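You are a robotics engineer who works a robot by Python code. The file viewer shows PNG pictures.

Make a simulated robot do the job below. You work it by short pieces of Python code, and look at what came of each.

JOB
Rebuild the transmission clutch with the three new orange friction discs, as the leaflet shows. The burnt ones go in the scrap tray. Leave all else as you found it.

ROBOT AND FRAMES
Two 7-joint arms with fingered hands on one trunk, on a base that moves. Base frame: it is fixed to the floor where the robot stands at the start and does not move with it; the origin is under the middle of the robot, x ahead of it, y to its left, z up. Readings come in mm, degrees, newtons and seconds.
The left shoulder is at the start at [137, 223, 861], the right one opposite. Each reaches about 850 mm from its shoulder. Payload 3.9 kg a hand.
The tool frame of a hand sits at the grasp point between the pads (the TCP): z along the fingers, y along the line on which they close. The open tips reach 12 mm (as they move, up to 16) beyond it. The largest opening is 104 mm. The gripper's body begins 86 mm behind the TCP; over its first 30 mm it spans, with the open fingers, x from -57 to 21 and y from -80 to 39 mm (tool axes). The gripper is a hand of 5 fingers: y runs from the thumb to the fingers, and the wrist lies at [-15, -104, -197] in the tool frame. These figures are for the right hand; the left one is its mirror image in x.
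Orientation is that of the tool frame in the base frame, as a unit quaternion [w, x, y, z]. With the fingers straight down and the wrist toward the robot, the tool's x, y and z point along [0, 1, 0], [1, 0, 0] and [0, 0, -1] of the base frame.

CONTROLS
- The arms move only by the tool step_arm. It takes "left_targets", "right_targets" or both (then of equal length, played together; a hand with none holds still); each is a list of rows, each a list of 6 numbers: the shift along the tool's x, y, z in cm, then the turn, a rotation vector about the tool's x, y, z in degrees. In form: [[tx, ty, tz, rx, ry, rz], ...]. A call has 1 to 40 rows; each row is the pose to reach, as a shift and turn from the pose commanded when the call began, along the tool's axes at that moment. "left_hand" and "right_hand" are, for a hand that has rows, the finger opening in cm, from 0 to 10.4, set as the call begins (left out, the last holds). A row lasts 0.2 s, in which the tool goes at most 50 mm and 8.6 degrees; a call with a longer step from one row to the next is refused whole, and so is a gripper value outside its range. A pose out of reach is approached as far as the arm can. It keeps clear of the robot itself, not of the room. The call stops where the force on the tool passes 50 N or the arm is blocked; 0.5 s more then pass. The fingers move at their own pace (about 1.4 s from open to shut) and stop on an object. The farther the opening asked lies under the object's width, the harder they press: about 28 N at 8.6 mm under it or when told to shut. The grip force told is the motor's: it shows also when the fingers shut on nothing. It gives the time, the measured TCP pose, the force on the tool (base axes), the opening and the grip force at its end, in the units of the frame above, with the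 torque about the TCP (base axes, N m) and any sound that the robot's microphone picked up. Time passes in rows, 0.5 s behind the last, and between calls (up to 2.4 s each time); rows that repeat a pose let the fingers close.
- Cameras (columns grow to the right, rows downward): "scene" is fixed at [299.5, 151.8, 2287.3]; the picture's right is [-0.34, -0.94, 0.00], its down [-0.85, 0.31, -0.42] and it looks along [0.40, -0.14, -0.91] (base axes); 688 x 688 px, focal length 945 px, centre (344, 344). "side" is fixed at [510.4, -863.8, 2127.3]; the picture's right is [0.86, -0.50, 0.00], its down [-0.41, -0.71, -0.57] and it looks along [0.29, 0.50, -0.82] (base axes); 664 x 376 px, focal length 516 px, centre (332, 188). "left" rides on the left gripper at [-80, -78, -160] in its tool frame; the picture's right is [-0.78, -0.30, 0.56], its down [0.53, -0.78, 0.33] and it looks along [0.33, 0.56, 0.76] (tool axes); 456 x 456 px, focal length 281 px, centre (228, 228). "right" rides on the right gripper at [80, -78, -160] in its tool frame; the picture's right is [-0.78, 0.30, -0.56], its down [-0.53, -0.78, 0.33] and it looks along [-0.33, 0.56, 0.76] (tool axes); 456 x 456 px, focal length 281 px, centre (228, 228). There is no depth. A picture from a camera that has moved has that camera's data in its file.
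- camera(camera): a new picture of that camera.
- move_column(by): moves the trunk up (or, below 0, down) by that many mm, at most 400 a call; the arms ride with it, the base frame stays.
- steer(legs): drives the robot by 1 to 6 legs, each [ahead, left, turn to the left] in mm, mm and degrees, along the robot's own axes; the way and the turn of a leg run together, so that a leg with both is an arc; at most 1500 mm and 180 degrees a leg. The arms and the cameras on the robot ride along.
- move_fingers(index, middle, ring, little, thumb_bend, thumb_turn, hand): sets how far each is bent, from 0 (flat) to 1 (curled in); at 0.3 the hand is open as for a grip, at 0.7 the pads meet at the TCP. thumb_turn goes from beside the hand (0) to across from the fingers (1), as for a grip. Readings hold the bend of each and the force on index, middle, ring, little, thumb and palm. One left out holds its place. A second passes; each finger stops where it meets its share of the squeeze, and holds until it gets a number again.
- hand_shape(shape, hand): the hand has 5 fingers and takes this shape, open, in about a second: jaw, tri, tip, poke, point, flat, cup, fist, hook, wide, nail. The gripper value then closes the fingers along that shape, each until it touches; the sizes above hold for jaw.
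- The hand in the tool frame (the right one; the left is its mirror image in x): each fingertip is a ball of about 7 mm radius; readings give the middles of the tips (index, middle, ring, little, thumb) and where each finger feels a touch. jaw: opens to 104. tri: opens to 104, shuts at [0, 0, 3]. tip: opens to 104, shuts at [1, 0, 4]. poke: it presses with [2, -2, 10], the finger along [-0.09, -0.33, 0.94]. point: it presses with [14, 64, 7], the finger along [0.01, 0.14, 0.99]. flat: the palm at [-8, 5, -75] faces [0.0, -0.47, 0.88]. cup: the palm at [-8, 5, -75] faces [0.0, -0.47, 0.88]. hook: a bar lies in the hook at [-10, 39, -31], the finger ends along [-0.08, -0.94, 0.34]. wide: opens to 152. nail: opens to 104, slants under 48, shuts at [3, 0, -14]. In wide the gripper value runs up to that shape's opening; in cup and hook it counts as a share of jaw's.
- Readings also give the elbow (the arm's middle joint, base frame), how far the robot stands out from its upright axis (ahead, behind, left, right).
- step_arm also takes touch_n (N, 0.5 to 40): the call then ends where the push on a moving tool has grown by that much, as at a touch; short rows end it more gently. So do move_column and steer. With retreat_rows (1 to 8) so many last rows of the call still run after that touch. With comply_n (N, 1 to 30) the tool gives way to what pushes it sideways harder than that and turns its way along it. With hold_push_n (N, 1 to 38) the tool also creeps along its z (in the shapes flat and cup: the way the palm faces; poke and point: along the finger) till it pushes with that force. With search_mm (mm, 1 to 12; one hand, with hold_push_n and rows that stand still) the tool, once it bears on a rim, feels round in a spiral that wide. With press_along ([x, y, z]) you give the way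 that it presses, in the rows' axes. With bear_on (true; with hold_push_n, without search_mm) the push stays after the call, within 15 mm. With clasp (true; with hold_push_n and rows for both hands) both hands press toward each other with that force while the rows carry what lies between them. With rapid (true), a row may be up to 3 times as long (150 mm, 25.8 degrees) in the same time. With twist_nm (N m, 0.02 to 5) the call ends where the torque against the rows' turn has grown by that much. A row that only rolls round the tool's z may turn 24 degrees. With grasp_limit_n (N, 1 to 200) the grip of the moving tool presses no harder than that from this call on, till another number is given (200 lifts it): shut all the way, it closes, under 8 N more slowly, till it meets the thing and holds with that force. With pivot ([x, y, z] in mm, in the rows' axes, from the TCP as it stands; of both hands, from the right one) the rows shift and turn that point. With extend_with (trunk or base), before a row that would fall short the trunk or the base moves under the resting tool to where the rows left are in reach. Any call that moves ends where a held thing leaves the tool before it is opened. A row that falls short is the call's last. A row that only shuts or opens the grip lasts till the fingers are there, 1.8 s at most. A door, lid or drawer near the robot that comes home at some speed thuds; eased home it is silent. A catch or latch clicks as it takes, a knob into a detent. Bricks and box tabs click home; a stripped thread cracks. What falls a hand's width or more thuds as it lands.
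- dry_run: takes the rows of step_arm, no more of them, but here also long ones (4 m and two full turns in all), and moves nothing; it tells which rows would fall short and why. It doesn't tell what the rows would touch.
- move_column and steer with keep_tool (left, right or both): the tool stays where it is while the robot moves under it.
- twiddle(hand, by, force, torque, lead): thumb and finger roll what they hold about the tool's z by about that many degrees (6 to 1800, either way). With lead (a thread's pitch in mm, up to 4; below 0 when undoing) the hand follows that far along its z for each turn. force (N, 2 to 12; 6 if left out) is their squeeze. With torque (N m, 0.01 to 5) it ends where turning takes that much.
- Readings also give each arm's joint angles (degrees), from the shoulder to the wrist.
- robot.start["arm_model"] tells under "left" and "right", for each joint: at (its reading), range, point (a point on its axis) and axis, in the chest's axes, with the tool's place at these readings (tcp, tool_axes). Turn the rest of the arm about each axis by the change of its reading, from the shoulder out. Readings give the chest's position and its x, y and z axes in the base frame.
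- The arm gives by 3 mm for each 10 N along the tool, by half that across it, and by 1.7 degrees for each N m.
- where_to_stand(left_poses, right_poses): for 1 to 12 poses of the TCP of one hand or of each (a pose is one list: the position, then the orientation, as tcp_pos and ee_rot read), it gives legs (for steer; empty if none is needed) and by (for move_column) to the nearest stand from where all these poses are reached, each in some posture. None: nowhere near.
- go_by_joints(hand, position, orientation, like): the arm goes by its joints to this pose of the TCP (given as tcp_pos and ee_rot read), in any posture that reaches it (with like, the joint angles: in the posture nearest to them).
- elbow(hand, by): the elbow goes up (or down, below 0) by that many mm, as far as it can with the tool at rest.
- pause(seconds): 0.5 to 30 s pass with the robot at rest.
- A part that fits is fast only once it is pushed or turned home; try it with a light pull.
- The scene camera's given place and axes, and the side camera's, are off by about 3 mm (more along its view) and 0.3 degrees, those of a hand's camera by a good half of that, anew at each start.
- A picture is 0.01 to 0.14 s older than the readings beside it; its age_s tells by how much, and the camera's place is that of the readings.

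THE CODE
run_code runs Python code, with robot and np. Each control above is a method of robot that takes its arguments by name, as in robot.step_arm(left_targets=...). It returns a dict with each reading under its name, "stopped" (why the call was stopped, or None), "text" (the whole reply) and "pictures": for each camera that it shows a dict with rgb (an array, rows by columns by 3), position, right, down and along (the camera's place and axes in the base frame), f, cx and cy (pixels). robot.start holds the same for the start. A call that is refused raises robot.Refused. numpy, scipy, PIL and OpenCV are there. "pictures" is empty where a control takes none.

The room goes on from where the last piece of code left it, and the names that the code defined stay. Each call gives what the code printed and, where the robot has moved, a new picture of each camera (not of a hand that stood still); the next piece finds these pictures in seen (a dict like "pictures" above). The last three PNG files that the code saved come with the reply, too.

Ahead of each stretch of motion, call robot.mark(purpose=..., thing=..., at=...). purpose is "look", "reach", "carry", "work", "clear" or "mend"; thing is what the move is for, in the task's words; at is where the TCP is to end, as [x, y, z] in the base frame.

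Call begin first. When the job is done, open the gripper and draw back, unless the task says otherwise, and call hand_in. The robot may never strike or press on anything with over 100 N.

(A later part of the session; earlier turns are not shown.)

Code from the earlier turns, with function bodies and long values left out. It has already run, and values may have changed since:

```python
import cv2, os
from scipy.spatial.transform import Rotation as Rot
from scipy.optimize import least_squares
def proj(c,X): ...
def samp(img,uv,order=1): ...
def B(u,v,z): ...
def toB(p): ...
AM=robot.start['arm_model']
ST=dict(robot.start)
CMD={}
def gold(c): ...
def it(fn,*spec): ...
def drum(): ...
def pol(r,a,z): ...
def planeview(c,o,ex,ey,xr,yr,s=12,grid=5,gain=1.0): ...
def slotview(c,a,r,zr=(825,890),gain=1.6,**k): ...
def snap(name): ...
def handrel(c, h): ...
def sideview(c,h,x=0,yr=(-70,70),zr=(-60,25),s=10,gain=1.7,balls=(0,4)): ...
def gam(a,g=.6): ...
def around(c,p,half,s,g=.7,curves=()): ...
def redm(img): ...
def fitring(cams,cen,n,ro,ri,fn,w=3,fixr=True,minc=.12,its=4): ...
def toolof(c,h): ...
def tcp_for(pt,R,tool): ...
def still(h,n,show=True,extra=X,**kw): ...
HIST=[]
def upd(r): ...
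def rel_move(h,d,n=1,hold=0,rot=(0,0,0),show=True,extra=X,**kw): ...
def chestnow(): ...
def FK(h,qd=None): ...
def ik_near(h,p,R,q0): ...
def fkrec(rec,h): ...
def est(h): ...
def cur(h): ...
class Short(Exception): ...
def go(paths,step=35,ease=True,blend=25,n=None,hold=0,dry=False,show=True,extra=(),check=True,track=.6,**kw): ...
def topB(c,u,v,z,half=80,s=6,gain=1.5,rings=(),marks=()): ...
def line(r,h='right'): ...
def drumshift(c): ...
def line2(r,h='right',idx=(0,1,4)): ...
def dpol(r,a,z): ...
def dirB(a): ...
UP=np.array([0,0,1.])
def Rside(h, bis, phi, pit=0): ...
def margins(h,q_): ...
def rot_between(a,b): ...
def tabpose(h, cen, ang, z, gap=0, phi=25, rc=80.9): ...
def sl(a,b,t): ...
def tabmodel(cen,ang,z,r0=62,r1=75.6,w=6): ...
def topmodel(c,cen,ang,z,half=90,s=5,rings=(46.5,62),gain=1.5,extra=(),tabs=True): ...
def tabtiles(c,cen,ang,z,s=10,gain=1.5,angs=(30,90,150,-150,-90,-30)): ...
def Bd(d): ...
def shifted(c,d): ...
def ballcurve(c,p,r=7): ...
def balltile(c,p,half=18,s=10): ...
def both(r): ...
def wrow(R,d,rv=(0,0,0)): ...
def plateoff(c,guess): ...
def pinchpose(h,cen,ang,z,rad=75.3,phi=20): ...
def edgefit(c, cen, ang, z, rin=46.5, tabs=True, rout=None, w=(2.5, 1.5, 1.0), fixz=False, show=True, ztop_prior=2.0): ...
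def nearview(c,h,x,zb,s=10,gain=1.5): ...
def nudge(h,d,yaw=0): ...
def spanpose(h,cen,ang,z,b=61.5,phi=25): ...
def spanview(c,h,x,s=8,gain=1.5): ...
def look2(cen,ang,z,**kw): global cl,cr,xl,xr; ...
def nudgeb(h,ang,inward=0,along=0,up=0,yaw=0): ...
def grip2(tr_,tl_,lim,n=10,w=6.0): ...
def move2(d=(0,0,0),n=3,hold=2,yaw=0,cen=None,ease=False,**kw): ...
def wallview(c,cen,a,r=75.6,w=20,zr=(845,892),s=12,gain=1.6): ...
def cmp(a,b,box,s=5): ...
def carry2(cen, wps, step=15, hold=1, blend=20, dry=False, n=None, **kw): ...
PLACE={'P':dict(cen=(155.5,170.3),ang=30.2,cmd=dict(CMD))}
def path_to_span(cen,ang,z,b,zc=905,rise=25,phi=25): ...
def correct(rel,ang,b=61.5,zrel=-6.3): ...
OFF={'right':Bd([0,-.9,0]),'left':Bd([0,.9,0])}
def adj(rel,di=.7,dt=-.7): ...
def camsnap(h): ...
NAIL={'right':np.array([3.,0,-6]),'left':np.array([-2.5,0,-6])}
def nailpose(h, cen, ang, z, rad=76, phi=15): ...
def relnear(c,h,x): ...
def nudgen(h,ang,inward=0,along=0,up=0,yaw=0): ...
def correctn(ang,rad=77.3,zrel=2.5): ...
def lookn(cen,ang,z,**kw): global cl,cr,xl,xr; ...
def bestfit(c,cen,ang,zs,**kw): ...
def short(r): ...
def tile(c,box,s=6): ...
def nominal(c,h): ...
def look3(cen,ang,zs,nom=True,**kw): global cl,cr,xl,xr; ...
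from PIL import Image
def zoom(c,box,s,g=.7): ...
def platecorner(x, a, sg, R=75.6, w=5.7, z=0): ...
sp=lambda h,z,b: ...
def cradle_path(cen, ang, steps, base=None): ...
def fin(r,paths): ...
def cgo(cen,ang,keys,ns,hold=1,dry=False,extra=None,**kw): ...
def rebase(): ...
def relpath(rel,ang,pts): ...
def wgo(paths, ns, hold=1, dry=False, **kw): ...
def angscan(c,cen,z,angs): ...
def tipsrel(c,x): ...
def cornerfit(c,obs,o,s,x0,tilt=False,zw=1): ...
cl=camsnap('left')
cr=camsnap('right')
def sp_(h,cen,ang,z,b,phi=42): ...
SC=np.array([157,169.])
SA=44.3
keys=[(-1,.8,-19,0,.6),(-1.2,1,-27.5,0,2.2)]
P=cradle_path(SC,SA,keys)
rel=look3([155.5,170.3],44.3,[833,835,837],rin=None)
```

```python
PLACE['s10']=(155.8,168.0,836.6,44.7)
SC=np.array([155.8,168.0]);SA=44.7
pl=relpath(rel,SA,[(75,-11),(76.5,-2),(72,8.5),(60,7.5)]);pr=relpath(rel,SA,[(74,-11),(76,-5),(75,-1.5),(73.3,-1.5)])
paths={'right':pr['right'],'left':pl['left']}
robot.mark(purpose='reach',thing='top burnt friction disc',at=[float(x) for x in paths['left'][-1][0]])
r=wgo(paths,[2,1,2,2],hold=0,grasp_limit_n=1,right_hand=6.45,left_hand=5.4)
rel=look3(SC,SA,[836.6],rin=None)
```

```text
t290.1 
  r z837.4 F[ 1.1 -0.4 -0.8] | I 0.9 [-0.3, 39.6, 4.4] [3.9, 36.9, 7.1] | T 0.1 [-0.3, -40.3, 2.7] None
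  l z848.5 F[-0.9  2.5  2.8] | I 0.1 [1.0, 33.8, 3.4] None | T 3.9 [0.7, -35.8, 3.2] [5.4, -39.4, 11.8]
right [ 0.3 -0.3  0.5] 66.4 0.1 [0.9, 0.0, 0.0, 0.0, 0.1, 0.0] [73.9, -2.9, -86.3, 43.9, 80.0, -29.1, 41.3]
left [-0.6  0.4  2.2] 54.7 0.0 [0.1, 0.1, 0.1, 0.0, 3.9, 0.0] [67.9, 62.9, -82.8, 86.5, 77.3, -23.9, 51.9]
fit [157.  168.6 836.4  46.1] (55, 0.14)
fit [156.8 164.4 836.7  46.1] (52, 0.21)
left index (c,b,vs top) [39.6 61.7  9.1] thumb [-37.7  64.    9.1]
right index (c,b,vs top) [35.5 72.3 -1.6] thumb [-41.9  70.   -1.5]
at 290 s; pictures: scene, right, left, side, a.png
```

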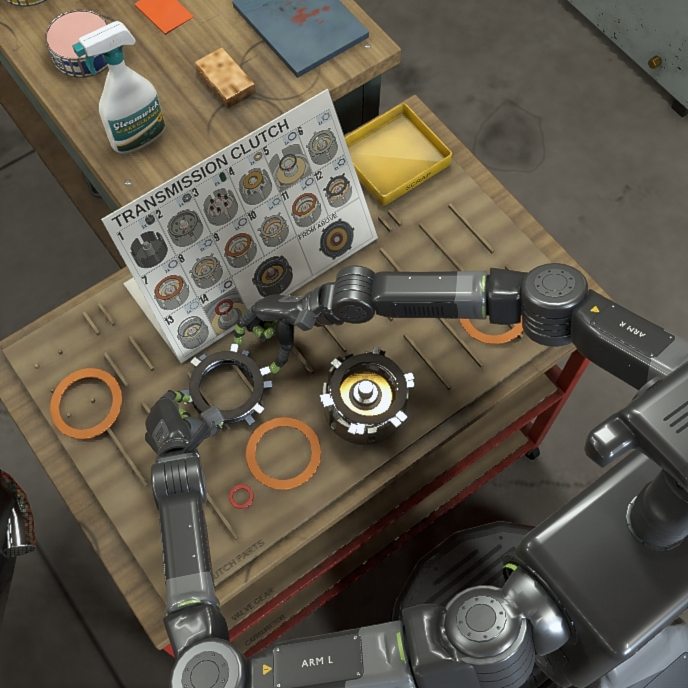

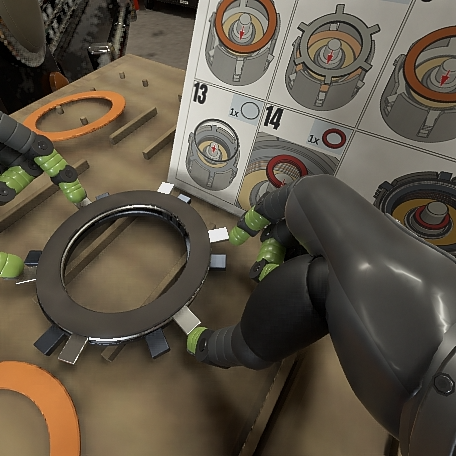

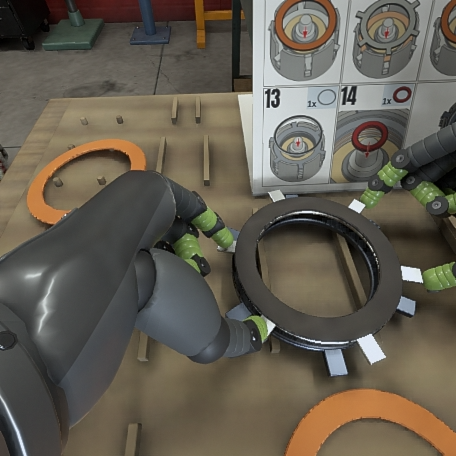

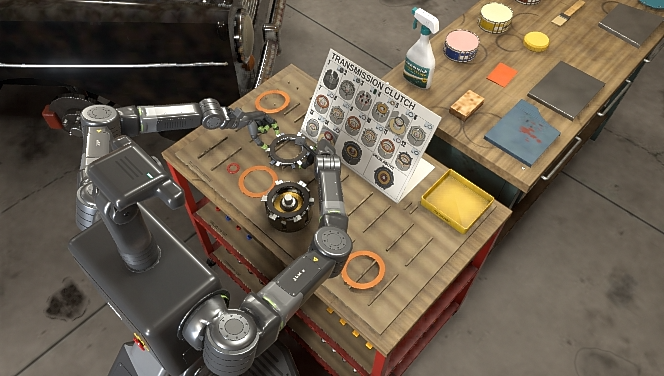

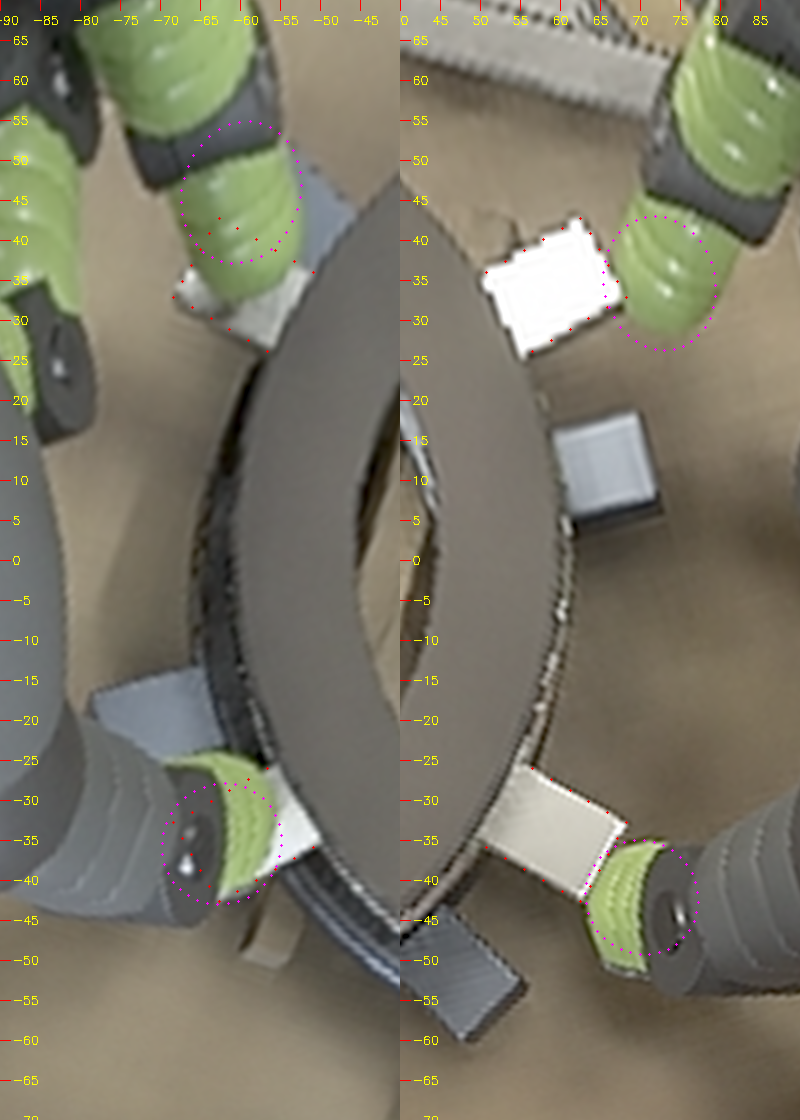

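```python
SC=np.array([156.9,166.5]);SA=46.1
p,R=CMD['left'];d=dirB(-82)
pl=[(p+2.0*UP+2*d,R),(p+2.0*UP+13.5*d,R)]
pr=[nudgeb('right',SA,0,2.0,0),nudgeb('right',SA,0,2.5,0)]
robot.mark(purpose='work',thing='top burnt friction disc',at=[float(x) for x in pl[-1][0]])
r=wgo({'right':pr,'left':pl},[1,5],hold=0,grasp_limit_n=1)
rel=look3(SC,SA,[836.6],rin=None)
Image.fromarray(np.hstack([topB(cl,*SC,840,half=85,s=4),topB(cr,*SC,840,half=85,s=4)])).save('/tmp/z8.png')
```

```text
t291.9 
  r z836.8 F[-0.2 -0.9 -0.7] | I 0.0 [-0.1, 38.4, 3.1] None | T 0.5 [-0.3, -40.3, 2.7] [4.6, -37.2, 7.6]
  l z848.0 F[ 0.2 -0.1  0.5] | I 0.6 [1.0, 33.8, 3.4] [1.6, 37.2, 11.5] | T 0.0 [-0.4, -35.4, 2.9] None
right [-0.1 -0.2 -0.3] 64.2 0.9 [0.0, 0.0, 0.0, 0.1, 0.5, 0.0] [73.7, -3.7, -85.6, 42.3, 81.1, -29.3, 39.3]
left [-0.4 -1.  -0.1] 54.7 0.1 [0.6, 0.1, 0.0, 0.0, 0.0, 0.0] [67.7, 61.7, -82.4, 87.6, 72.1, -24.7, 57.2]
fit [157.9 169.2 837.3  46. ] (49, 0.1)
fit [156.6 165.6 837.9  46.1] (57, 0.2)
left index (c,b,vs top) [37.4 47.1  9.4] thumb [-40.   49.    9.4]
right index (c,b,vs top) [37.6 73.1 -2.1] thumb [-39.7  71.   -1.9]
at 292 s; pictures: scene, left, side, a.png, z8.png
```

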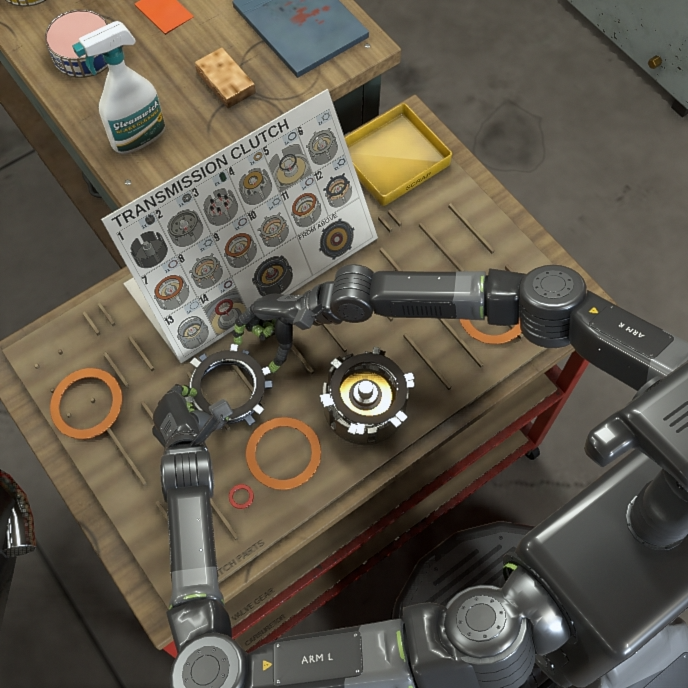

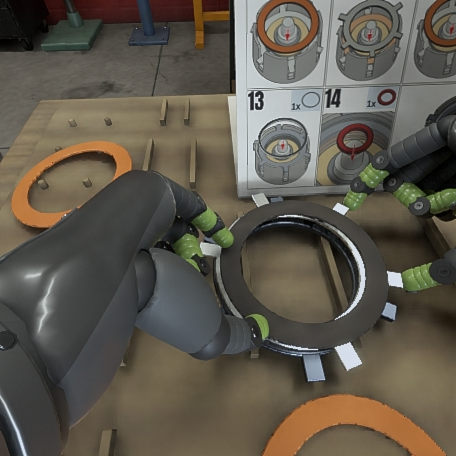

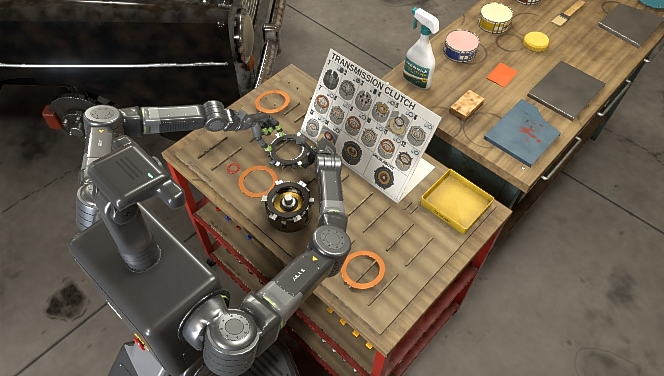

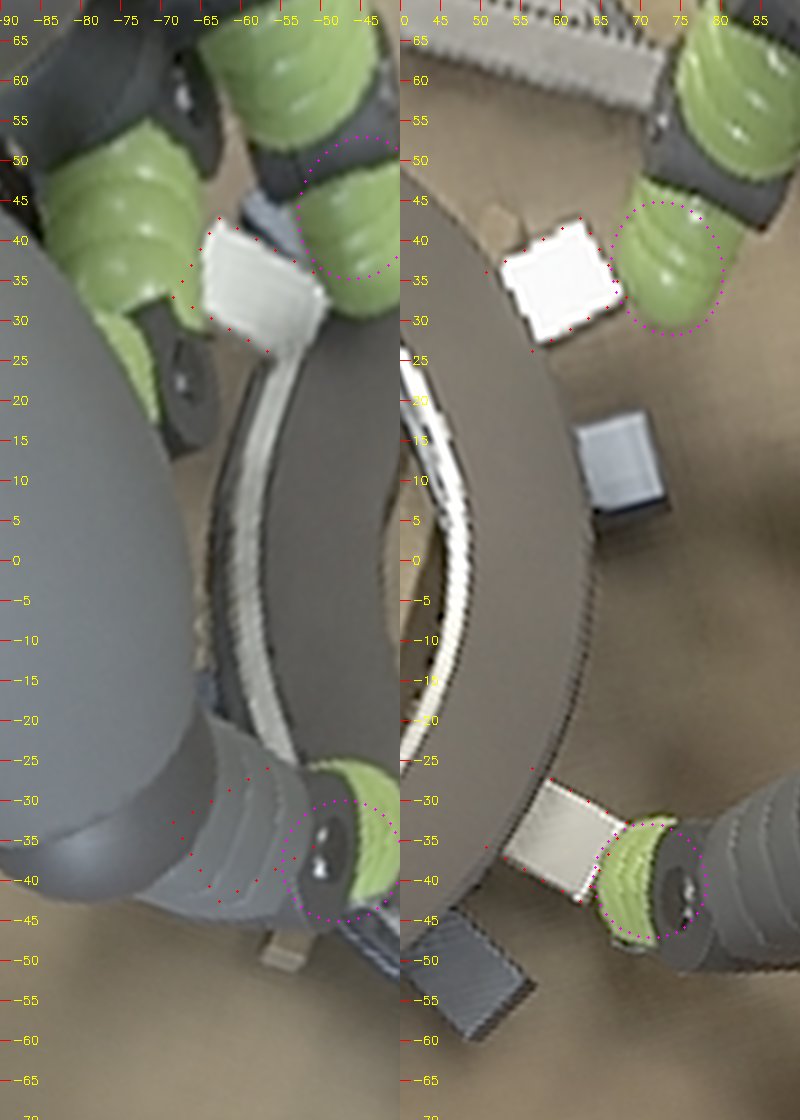

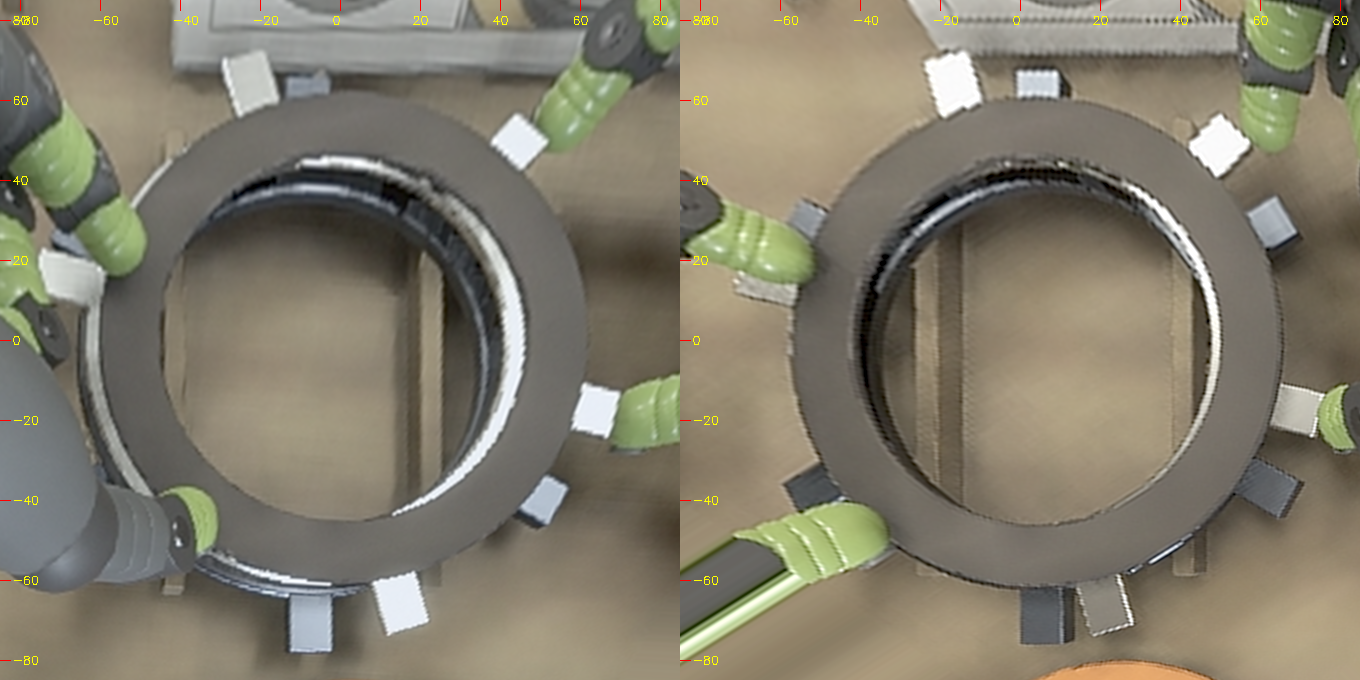

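```python
p,R=CMD['left'];d=dirB(-92)
pl=[(p-0.3*UP+6*d,R)]
robot.mark(purpose='work',thing='top burnt friction disc',at=[float(x) for x in pl[-1][0]])
r=wgo({'left':pl},[3],hold=0,grasp_limit_n=1)
cl=camsnap('left');cr=camsnap('right')
Image.fromarray(np.hstack([topB(cl,*SC,840,half=85,s=4),topB(cr,*SC,840,half=85,s=4)])).save('/tmp/z9.png')
```

```text
t 292.6 [140.8 215.8 848.7] F None M [-0.01, -0.02, -0.01] w 54.5 g 0.0 stopped in row 2 (right hand): the held thing left the tool; the commanded pose is now the measured one
      0 0.6 tip [1.0, 33.8, 3.4] touch [1.6, 36.3, 11.9]
      1 0.1 tip [9.6, -2.9, -47.4] touch None
      4 0.1 tip [-0.4, -35.4, 2.9] touch None
[0.3 4.9 0.6] [-0.1, 1.0, 0.5] [67.7, 61.7, -82.3, 87.6, 72.0, -24.7, 57.3]
at 293 s; pictures: scene, side, z9.png
```

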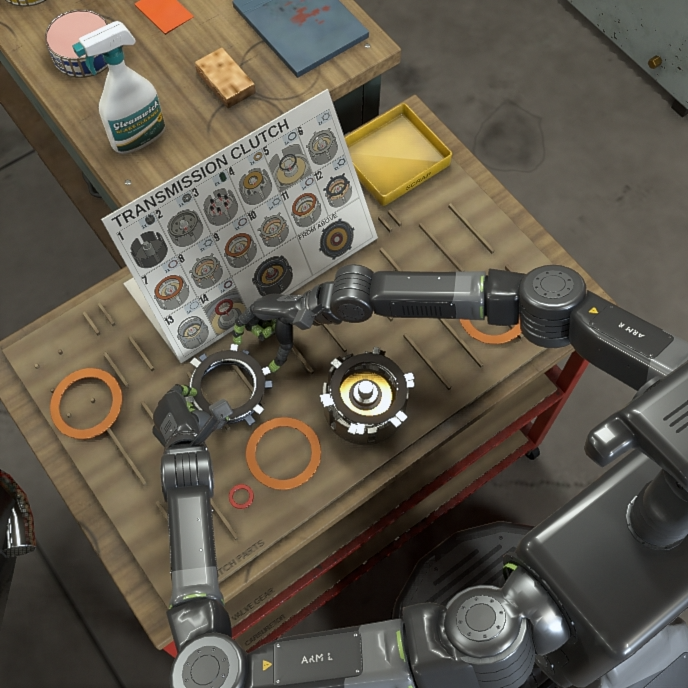

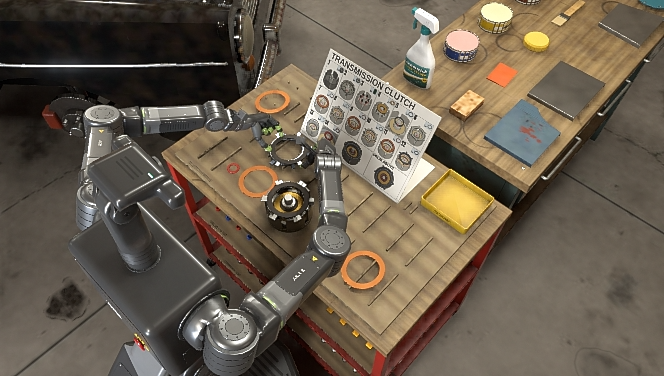

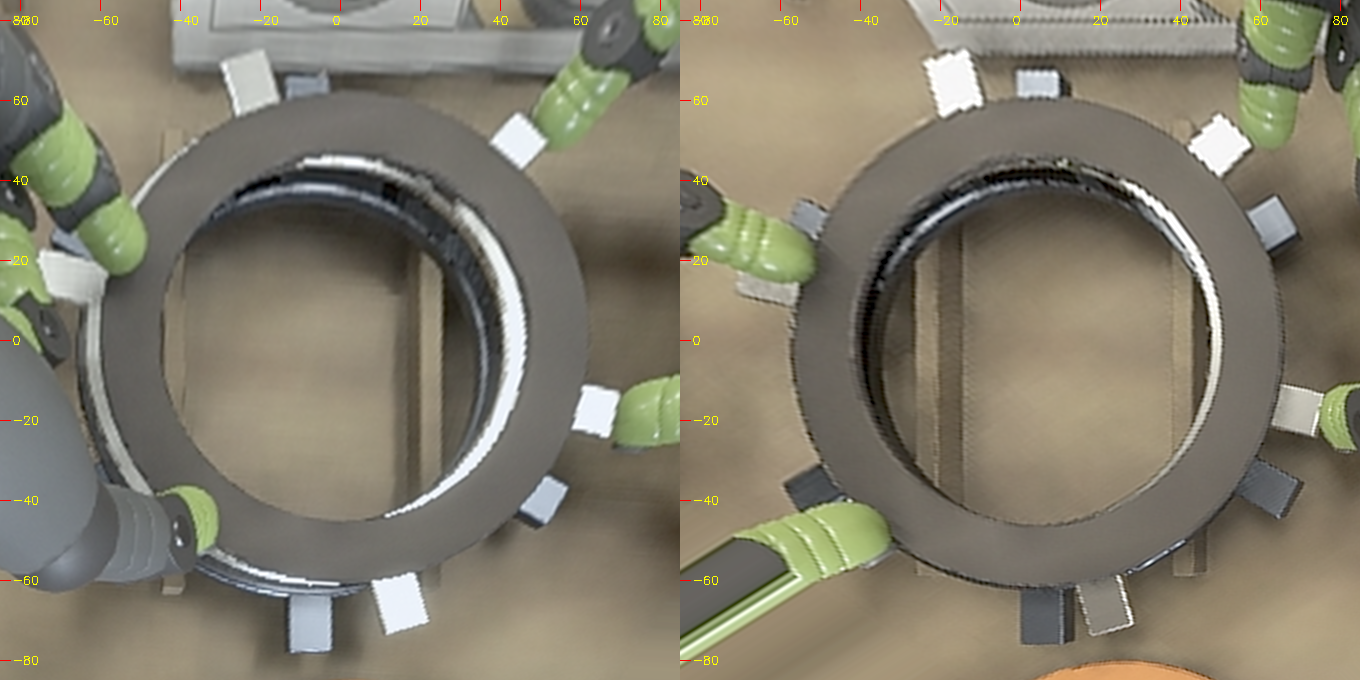

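```python
CMD['right']=est('right')
p,R=CMD['left'];d=dirB(-92)
pl=[(p-0.5*UP+6*d,R)]
r=wgo({'left':pl},[3],hold=0,grasp_limit_n=1)
cl=camsnap('left');cr=camsnap('right')
Image.fromarray(np.hstack([topB(cl,*SC,840,half=85,s=4),topB(cr,*SC,840,half=85,s=4)])).save('/tmp/z10.png')
print(NAIL)
for rec in HIST:
    for h in('left','right'):
        if rec.get(h+'_shape')=='nail': print(h,rec['clock'],rec[h+'_grip_width'],rec[h+'_fingertips'][0],rec[h+'_fingertips'][4],rec.get(h+'_touch'),rec[h+'_finger forces'][0],rec[h+'_finger forces'][4])
```

```text
t 293.7 [140.3 209.5 848. ] F None M [0.05, -0.09, 0.03] w 53.6 g 0.1 
      0 1.5 tip [1.0, 33.8, 3.4] touch [2.5, 36.5, 10.7]
      1 0.0 tip [9.6, -2.9, -47.4] touch None
      4 0.1 tip [-0.4, -35.4, 2.9] touch None
[-0.2 -0.3 -0.2] [-0.4, -0.5, 1.2] [67.4, 61.3, -82.1, 88.2, 69.9, -25.0, 59.5]
{'right': array([ 3.,  0., -6.]), 'left': array([-2.5,  0. , -6. ])}
right 99.9 93.4 [1.0, 53.6, 4.1] [0.6, -58.8, 1.5] None 0.0 0.0
right 102.1 10.0 [4.3, 7.0, -17.3] [3.0, -9.9, -16.6] None 0.0 0.1
right 103.8 12.4 [3.0, 13.3, -14.6] [3.0, -13.6, -15.0] None 0.0 0.0
right 104.6 12.4 [3.0, 13.3, -14.6] [3.0, -13.6, -15.0] None 0.0 0.1
right 106.8 12.5 [3.0, 13.3, -14.6] [3.0, -13.6, -15.0] [[6.0, 16.3, -6.4], None, None, None, None] 1.2 0.0
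right 108.1 12.0 [3.0, 13.3, -14.6] [3.0, -13.6, -15.0] [[6.6, 14.4, -7.1], None, None, None, None] 6.0 0.0
right 110.3 1.8 [4.9, 4.8, -13.5] [1.6, -10.0, -15.8] [[3.4, 3.1, -9.1], None, None, None, [3.8, -5.0, -10.8]] 25.9 9.8
right 111.0 1.0 [4.9, 4.8, -13.5] [1.6, -10.0, -15.8] [[3.6, 3.0, -9.7], None, None, None, [4.3, -4.5, -9.9]] 24.6 8.6
right 111.7 0.1 [4.9, 4.8, -13.5] [1.6, -10.0, -15.8] [[2.4, 2.7, -9.5], None, None, None, [6.3, -4.7, -10.2]] 23.6 9.9
right 112.4 0.0 [5.0, 5.3, -13.8] [2.2, -9.4, -15.3] [[3.0, 3.4, -8.7], None, None, None, [5.8, -4.5, -8.0]] 22.4 10.9
right 113.3 0.8 [5.0, 5.3, -13.8] [1.9, -10.4, -16.2] [[2.9, -0.6, -11.2], None, None, None, [4.8, -4.6, -10.4]] 7.4 7.6
right 114.7 0.0 [5.0, 5.3, -13.8] [3.5, -10.1, -15.4] [[2.7, 0.2, -10.8], None, None, None, [5.3, -4.8, -10.6]] 6.5 6.6
right 116.2 0.0 [4.6, 5.3, -12.7] [2.8, -9.2, -15.2] [[2.0, 1.0, -10.5], None, None, None, [4.8, -5.1, -12.0]] 13.0 7.1
right 117.8 12.9 [3.4, 13.9, -14.0] [2.2, -15.0, -16.2] None 0.1 0.1
right 119.9 13.0 [3.4, 13.9, -14.0] [2.2, -15.0, -16.2] None 0.0 0.1
right 222.7 91.0 [-0.3, 58.0, 1.7] [-0.5, -56.0, 2.3] None 0.1 0.1
left 223.7 93.6 [-0.2, 55.0, 2.9] [0.2, -55.4, 3.3] None 0.1 0.0
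right 223.7 97.8 [-0.3, 58.0, 1.7] [0.6, -58.8, 1.7] None 0.0 0.1
left 226.7 21.7 [-3.2, 18.0, -12.4] [-2.0, -19.3, -15.0] None 0.0 0.0
right 226.7 22.1 [3.2, 17.8, -13.7] [3.4, -18.5, -15.1] None 0.0 0.0
left 227.7 21.7 [-3.2, 18.0, -12.4] [-2.0, -19.3, -15.0] None 0.0 0.1
right 227.7 22.1 [3.2, 17.8, -13.7] [3.4, -18.5, -15.1] None 0.0 0.1
left 230.3 6.8 [-3.9, 10.8, -13.0] [-2.7, -10.7, -16.4] [[-1.9, 6.6, -8.9], None, None, None, [-2.6, -6.4, -9.1]] 6.3 3.7
right 230.3 6.5 [4.2, 9.9, -14.0] [1.8, -12.5, -15.9] [[2.5, 3.8, -9.6], None, None, None, [2.6, -7.9, -9.4]] 5.0 4.1
left 231.8 7.5 [-3.5, 10.3, -12.6] [-3.2, -11.5, -16.6] [[-1.4, 4.9, -8.3], None, None, None, [-2.3, -4.9, -9.5]] 6.2 7.4
right 231.8 7.7 [4.2, 9.9, -14.0] [1.8, -12.5, -15.9] [[2.8, 3.7, -8.8], None, None, None, [3.0, -7.5, -10.3]] 7.3 7.7
left 233.3 6.5 [-3.5, 10.3, -12.6] [-3.1, -10.7, -14.8] [[-1.8, 5.8, -7.0], None, None, None, [-2.1, -6.2, -8.1]] 4.9 2.9
right 233.3 6.4 [4.2, 9.9, -14.0] [2.1, -13.0, -15.0] [[3.0, 3.3, -7.6], None, None, None, [3.2, -7.8, -7.9]] 4.9 3.8
left 234.6 0.0 [-3.9, 5.3, -12.9] [-3.2, -7.1, -15.2] None 0.0 0.0
right 234.6 0.5 [4.1, 4.1, -15.3] [3.7, -8.0, -16.1] None 0.0 0.0
left 236.8 22.3 [-3.6, 18.2, -14.2] [-1.8, -18.7, -14.8] None 0.0 0.1
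right 236.8 21.4 [1.8, 18.0, -12.4] [2.9, -18.9, -15.5] None 0.1 0.0
left 239.1 5.8 [-3.3, 8.9, -12.6] [-3.2, -12.7, -16.5] [[-2.5, 3.6, -8.4], None, None, None, [-1.7, -6.8, -9.6]] 7.6 5.6
right 239.1 1.3 [3.9, 3.4, -14.7] [1.9, -9.8, -17.0] [[6.2, 1.2, -11.0], None, None, None, [2.6, -3.9, -11.2]] 3.3 4.8
left 240.7 0.1 [-4.8, 3.9, -15.5] [-2.2, -7.8, -16.0] None 0.0 0.1
right 240.7 0.1 [3.2, 3.4, -13.7] [2.1, -6.8, -14.5] None 0.1 0.0
left 241.3 0.1 [-4.2, 2.8, -14.0] [-2.2, -7.8, -16.0] None 0.1 0.1
right 241.3 0.1 [3.2, 3.4, -13.7] [2.1, -6.8, -14.5] None 0.0 0.1
left 241.9 0.1 [-4.2, 2.8, -14.0] [-2.2, -7.8, -16.0] None 0.0 0.1
right 241.9 0.1 [3.2, 3.4, -13.7] [2.1, -6.8, -14.5] None 0.0 0.1
left 242.5 0.1 [-4.2, 2.8, -14.0] [-2.2, -7.8, -16.0] None 0.0 0.0
right 242.5 0.1 [3.2, 3.4, -13.7] [2.1, -6.8, -14.5] None 0.0 0.0
left 245.1 63.1 [0.0, 38.3, -3.0] [-0.1, -39.7, -3.5] None 0.1 0.0
right 245.1 63.0 [0.1, 38.4, -2.5] [-0.2, -38.8, -3.9] None 0.0 0.0
left 246.0 63.1 [0.0, 38.3, -3.0] [-0.1, -39.7, -3.5] None 0.1 0.0
at 294 s; pictures: scene, left, side, z10.png
```

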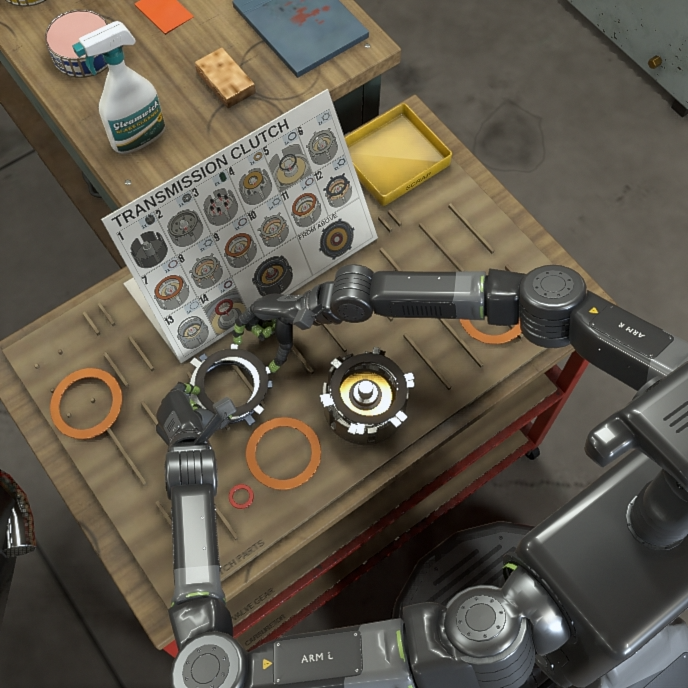

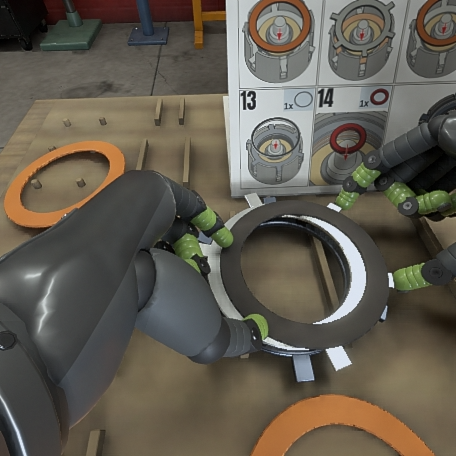

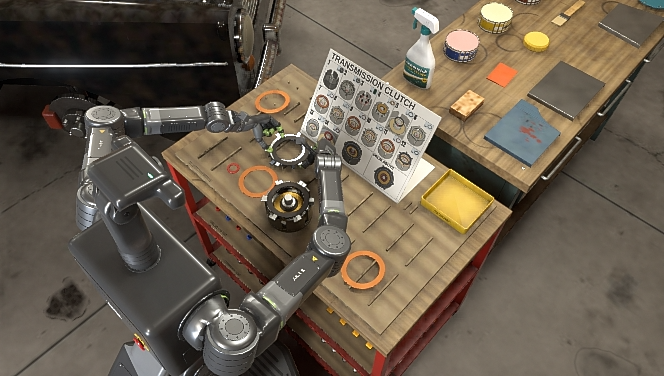

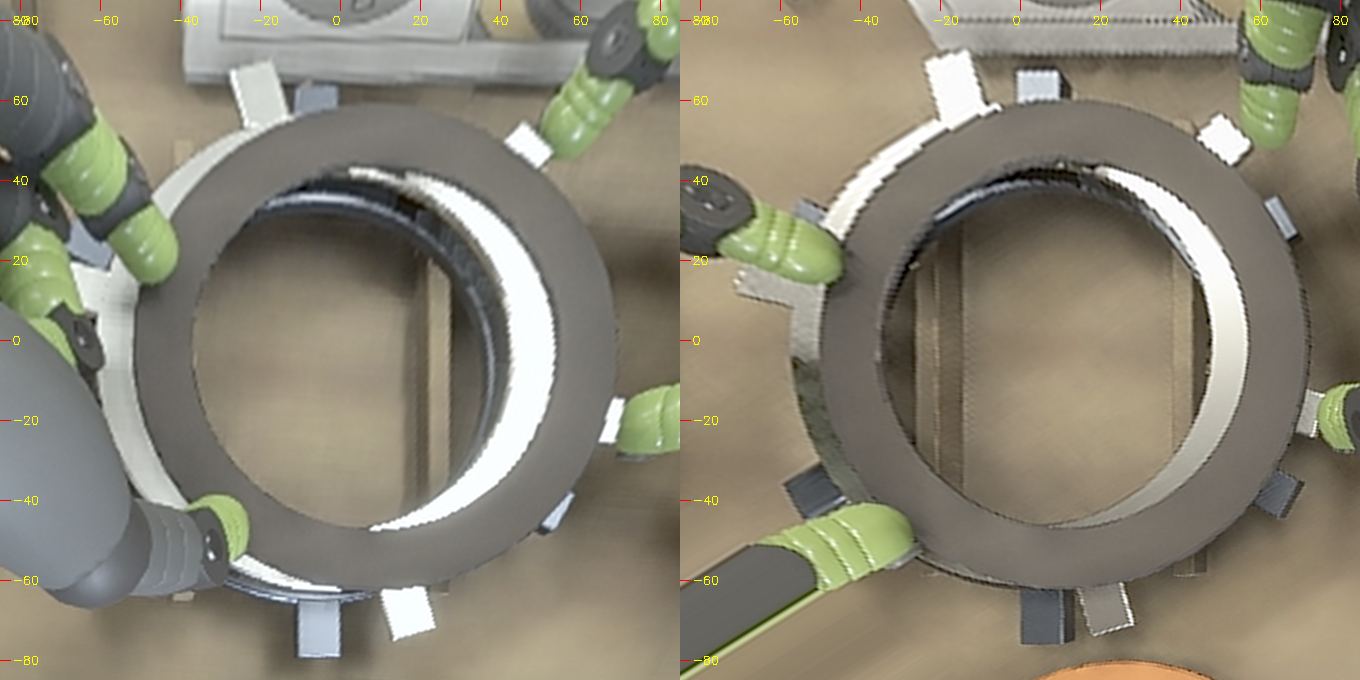

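```python
def Rdown(yang,pit=0,roll=0):
    y=dirB(yang);z=-UP;x=np.cross(y,z)
    return Rot.from_matrix(np.c_[x,y,z])*Rot.from_euler('xy',[pit,roll],degrees=True)
NM={'right':np.array([3.0,0,-7.5]),'left':np.array([-3.0,0,-7.5])}
def bandpose(h,cen,z,th,inner='thumb',rad=53.5,pit=0,roll=0):
    # nails' undersides at height z, across the band at board angle th
    R=Rdown(th if inner=='thumb' else th+180,pit,roll)
    return B(cen[0],cen[1],z)+rad*dirB(th)-R.apply(NM[h])+OFF[h],R
def quat(R): q=R.as_quat();return [float(q[3]),float(q[0]),float(q[1]),float(q[2])]
def reach(h,p,R,q0=None):
    q,e=ik_near(h,p,R,np.array(ST[h+'_joint angles'] if q0 is None else q0,float));return np.round(q),round(e,1)
for th in(60,75,90,105):
    print('trail',th,reach('right',*bandpose('right',(156.3,157),836.6,th)))
for th in(-120,-90):
    print('lead',th,reach('right',*bandpose('right',(156.3,157),836.6,th,'index')))
for th,inner in((180,'index'),(150,'index'),(90,'thumb'),(60,'thumb'),(30,'thumb'),(0,'thumb')):
    print('tray',th,inner,reach('right',*bandpose('right',(366,-344),855,th,inner),q0=[60,20,-85,60,60,-40,60]))
p,R=bandpose('right',(156.3,157),836.6,75)
print(robot.where_to_stand(right_poses=[list(map(float,p))+quat(R)])['text'])
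print(AM['right']['range'], ST['chest position'])
```

```text
trail 60 (array([ 77., -23., -90.,  23.,  87., -30., -17.]), np.float64(59.4))
trail 75 (array([ 77., -23., -90.,  22., 101., -33., -40.]), np.float64(64.5))
trail 90 (array([ 78., -23., -90.,  21., 110., -39., -59.]), np.float64(70.6))
trail 105 (array([ 78., -23., -90.,  21., 115., -45., -74.]), np.float64(77.1))
lead -120 (array([ 78., -14., -87.,  35.,  86., -45., -15.]), np.float64(0.0))
lead -90 (array([ 79., -23., -71.,   7., 100., -56., -72.]), np.float64(29.5))
tray 180 index (array([ 81.,   9., -72.,   7.,  73., -43.,  -2.]), np.float64(5.9))
tray 150 index (array([ 82.,   2., -85.,   7.,  57., -49.,  48.]), np.float64(12.4))
tray 90 thumb (array([  81.,    9.,  -58.,    7.,   96.,  -57., -101.]), np.float64(116.1))
tray 60 thumb (array([ 80.,   9., -57.,   7.,  94., -42., -76.]), np.float64(104.2))
tray 30 thumb (array([ 79.,   8., -61.,   7.,  85., -30., -43.]), np.float64(93.2))
tray 0 thumb (array([ 80.,   8., -74.,   7.,  70., -25.,   5.]), np.float64(84.9))
legs: [[0.0, 150.0, 0.0], [0.0, 0.0, 15.0]]
by: -200.0
[[-66.0, 170.0], [-23.0, 147.0], [-147.0, 147.0], [2.0, 144.0], [-164.0, 164.0], [-115.0, 115.0], [-172.0, 172.0]] [407.3, -286.0, 1157.3]
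at 294 s; pictures: scene, side
```

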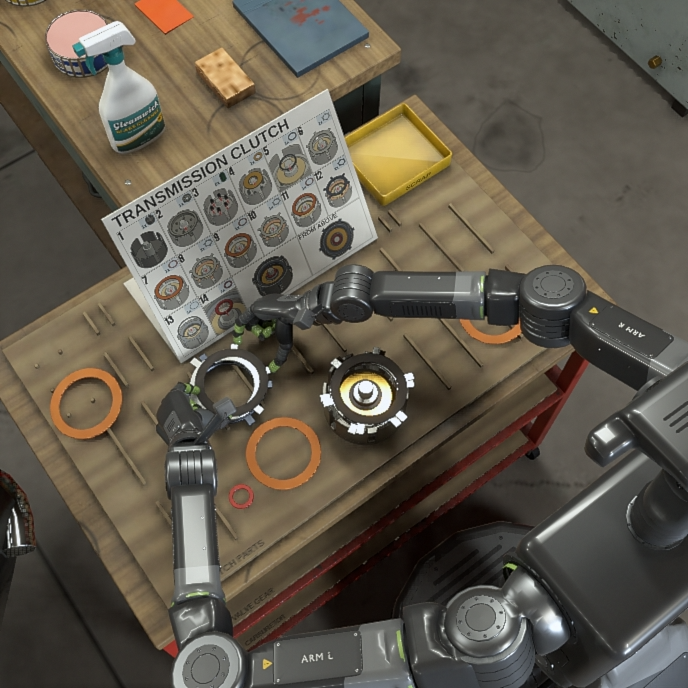

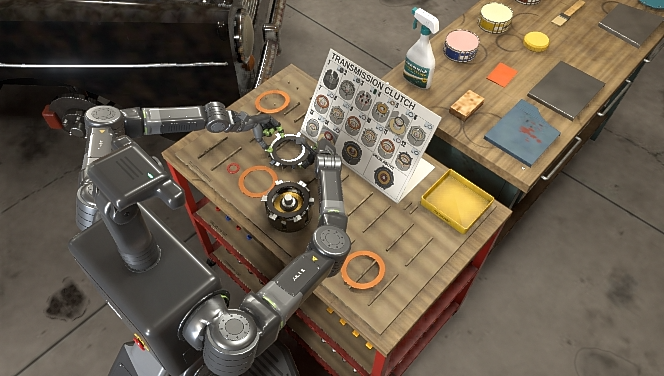

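```python
def darkm(img):
    f=img.astype(float); return -(f.mean(-1))/120.
FC=np.array([156.3,157.0])
p,R=CMD['left'];pl=[(p+8*UP+3*dirB(100),R),(p+22*UP+32*dirB(106),R)]
p,R=CMD['right'];pr=[(p+8*dirB(-80)+5*UP,R),(p+20*dirB(-140)+42*UP,sl(R,Rdown(58,-11),.3))]
robot.mark(purpose='reach',thing='top burnt friction disc',at=[float(x) for x in bandpose('right',FC,836.6,-122,'index',pit=-11)[0]])
r=wgo({'right':pr,'left':pl},[2,3],hold=0,right_hand=7.5,left_hand=6.4)
r=upd(robot.hand_shape(shape='nail',hand='right'));print(r['stopped'],r['right_grip_width'])
pre=bandpose('right',FC,849,-122,'index',pit=-11)
r=go({'right':[(bandpose('right',FC,872,-122,'index',pit=-11)[0],sl(CMD['right'][1],pre[1],.85)),pre]},n=10,hold=0,right_hand=2.5,grasp_limit_n=1)
cl=camsnap('left');cr=camsnap('right')
print(ST['right_fingertips'])
```

```text
t295.4 
  r z879.9 F[-0.3 -0.3 -0.1] | I 0.0 [-0.7, 43.7, 4.5] None | T 0.1 [-0.1, -45.8, 3.3] None
  l z869.8 F[0.2 0.7 0.3] | I 0.0 [-0.4, 39.3, 4.1] None | T 0.0 [0.3, -41.1, 2.4] None
right [ 0.5 -1.   0.8] 75.6 0.0 [0.0, 0.0, 0.0, 0.0, 0.1, 0.0] [78.6, 2.0, -86.5, 54.3, 78.8, -33.6, 32.2]
left [-0.1 -0.3 -0.5] 64.5 0.1 [0.0, 0.1, 0.1, 0.1, 0.0, 0.0] [68.7, 65.7, -81.0, 89.0, 79.4, -26.3, 50.2]
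None 89.5
right est B [131.4 110.1 842.3] err [ 0.2 -0.2  0.7] [ 0.   0.1 -0.1]
t 298.8 stopped: None
  right B [131.6 110.2 842.5] F [-0.3, 0.0, -0.6] M [0.0, 0.01, -0.01] w 24.8 g 0.0 q [78.4, -3.5, -92.5, 53.4, 78.6, -32.0, 0.9]
[[2.3, 19.3, -13.6], [-9.2, -3.8, -46.5], [-25.1, -6.5, -55.0], [-35.6, -7.5, -60.7], [2.4, -21.2, -15.4]]
at 299 s; pictures: scene, right, left, side
```

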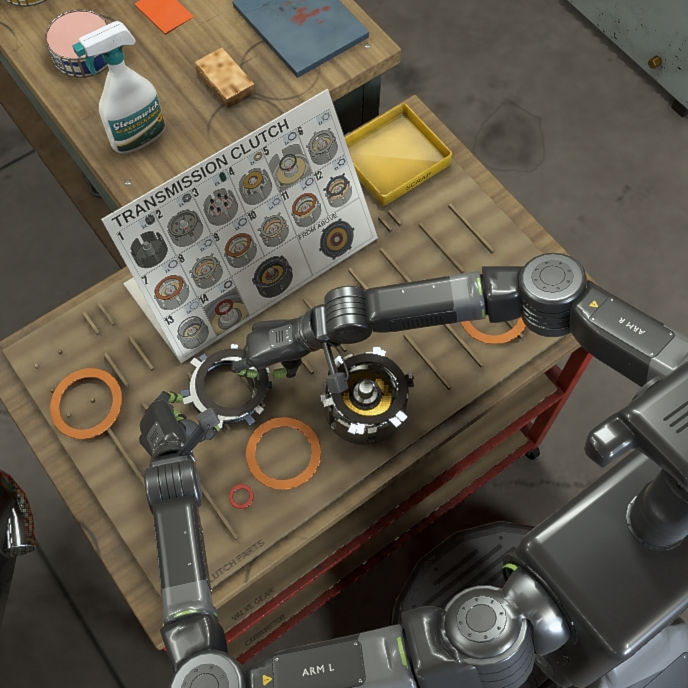

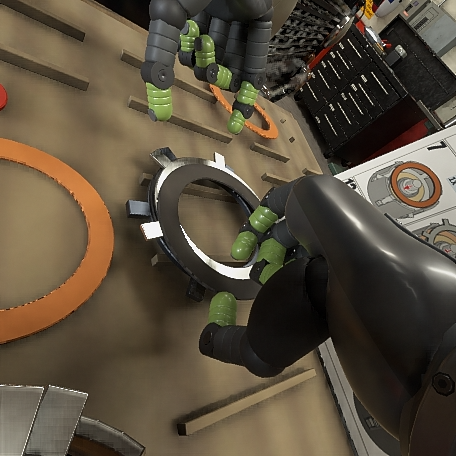

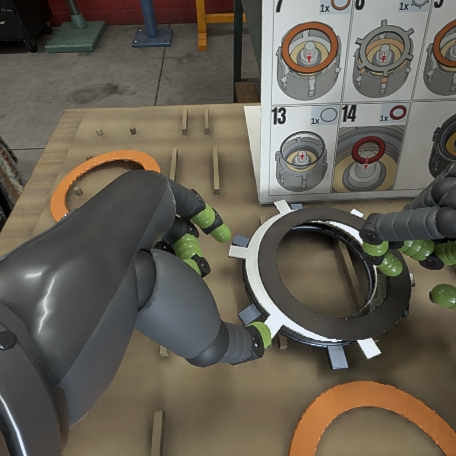

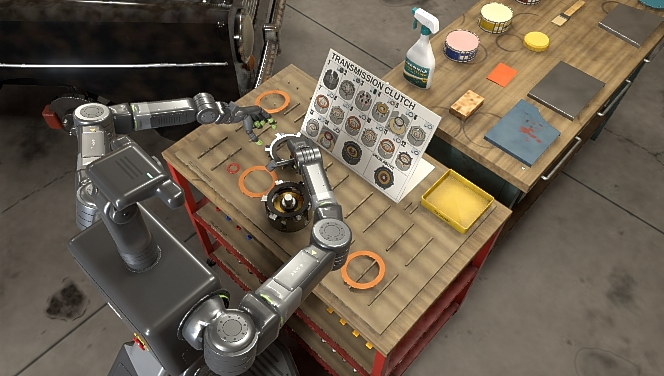

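```python
def discfit(c,cen,z,nrm=None,ro=61.5,ri=45.5,w=(3,1.5,1.0),zw=.5,tilt=False,freer=False,show=True,mask=None):
    # top-face circles of a disc; only edges whose side face is hidden from the camera
    x=np.array([cen[0],cen[1],z,0,0,ro,ri],float)
    if nrm is not None: x[3:5]=nrm
    x0=x.copy();A=np.radians(np.arange(0,360,3.))
    def frame(x):
        n=UP+x[3]*dirB(0)+x[4]*dirB(90);n/=np.linalg.norm(n);e1=dirB(0)-n*(n@dirB(0));e1/=np.linalg.norm(e1);return B(*x[:3]),n,e1,np.cross(n,e1)
    for ww in w:
        o,n,e1,e2=frame(x);E=np.cos(A)[:,None]*e1+np.sin(A)[:,None]*e2
        P=np.r_[o+x[5]*E,o+x[6]*E];N=np.r_[E,-E];kind=np.r_[np.zeros(len(A),int),np.ones(len(A),int)]
        V=c['position']-P;V/=np.linalg.norm(V,axis=1)[:,None];ok=(N*V).sum(1)<0.1
        s=np.linspace(-ww-.6,ww+.6,41);X=P[:,None]+s[None,:,None]*N[:,None]
        uv=proj(c,X.reshape(-1,3)).reshape(len(P),len(s),2);H,W=c['rgb'].shape[:2]
        ok&=((uv>2)&(uv<[W-2,H-2])).all((1,2))
        I=np.sqrt(np.clip(samp(c['rgb'],uv,3),1,255).astype(float))
        k=max(1,int(round(.45/(s[1]-s[0]))));G=np.linalg.norm(I[:,2*k:]-I[:,:-2*k],axis=2);sm=s[k:-k]
        j=(G*np.exp(-(sm/ww)**2/2)).argmax(1);m=G[np.arange(len(P)),j];ok&=(m>.8)&(j>0)&(j<len(sm)-1)
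        D=P+sm[j][:,None]*N-c['position']
        def f(y):
            o,n,_,_=frame(y);Q=c['position']+D*(((o-c['position'])@n)/(D@n))[:,None]
            return np.r_[(np.linalg.norm(Q-o,axis=1)-y[5+kind])[ok],(y[2]-x0[2])*zw,(y[3:5]-x0[3:5])*(2 if tilt else 1000),(y[5:]-x0[5:])*(.1 if freer else 30)]
        r=least_squares(f,x,loss='soft_l1',f_scale=.2);x=r.x
    if show: print('disc',x[:3].round(1),'slope',np.degrees(x[3:5]).round(1),'r',x[5:].round(1),'n',ok.sum(),'mad',np.median(np.abs(r.fun)).round(2))
    return x,frame(x)
def nailtips(c,h):
    # middle of each nail's lower front edge
    ft=c['R'].inv().apply(c['tips']-c['tcp'])
    return c['tcp']+c['R'].apply(ft[0]+[0,-6,7]),c['tcp']+c['R'].apply(ft[4]+[0,6,7])
def nailrel(c,h,x):
    for nm,p in zip('IT',nailtips(c,h)):
        d=toB(p)-x[:3];print('  ',nm,'R %.1f th %.1f z vs top %.1f'%(np.hypot(*d[:2]),np.degrees(np.arctan2(d[1],d[0])),d[2]))
def discview(c,x,fr,box,s=4,g=.7,extra=()):
    o,n,e1,e2=fr;A=np.radians(np.arange(0,360,4.));E=np.cos(A)[:,None]*e1+np.sin(A)[:,None]*e2
    im=zoom(c,box,s,g).copy()
    for P,col in [(np.r_[o+x[5]*E,o+x[6]*E],(255,0,0))]+[(np.atleast_2d(e),(0,255,255)) for e in extra]:
        for u,v in proj(c,P): cv2.circle(im,(int((u-box[0])*s),int((v-box[1])*s)),1 if col[0] else 3,col,-1)
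    return im
x,fr=discfit(cr,FC,840.1);nailrel(cr,'right',x)
x2,fr2=discfit(cl,FC,840.1)
xs=edgefit(cr,SC,SA,836.6,rin=None)
Image.fromarray(np.hstack([discview(cr,x,fr,(110,140,310,370),extra=nailtips(cr,'right')),discview(cl,x2,fr2,(226,170,456,400),extra=nailtips(cr,'right'))])).save('/tmp/z11.png')
```

```text
disc [154.3 156.  841.1] slope [-0. -0.] r [61.5 45.5] n 102 mad 0.14
   I R 40.9 th -117.9 z vs top 11.3
   T R 69.2 th -119.7 z vs top 7.6
disc [156.1 158.1 839.8] slope [-0. -0.] r [61.5 45.5] n 118 mad 0.14
fit u,v,z,ang [156.65 167.47 837.27  45.86] n 31 mad 0.32
at 299 s; pictures: z11.png
```

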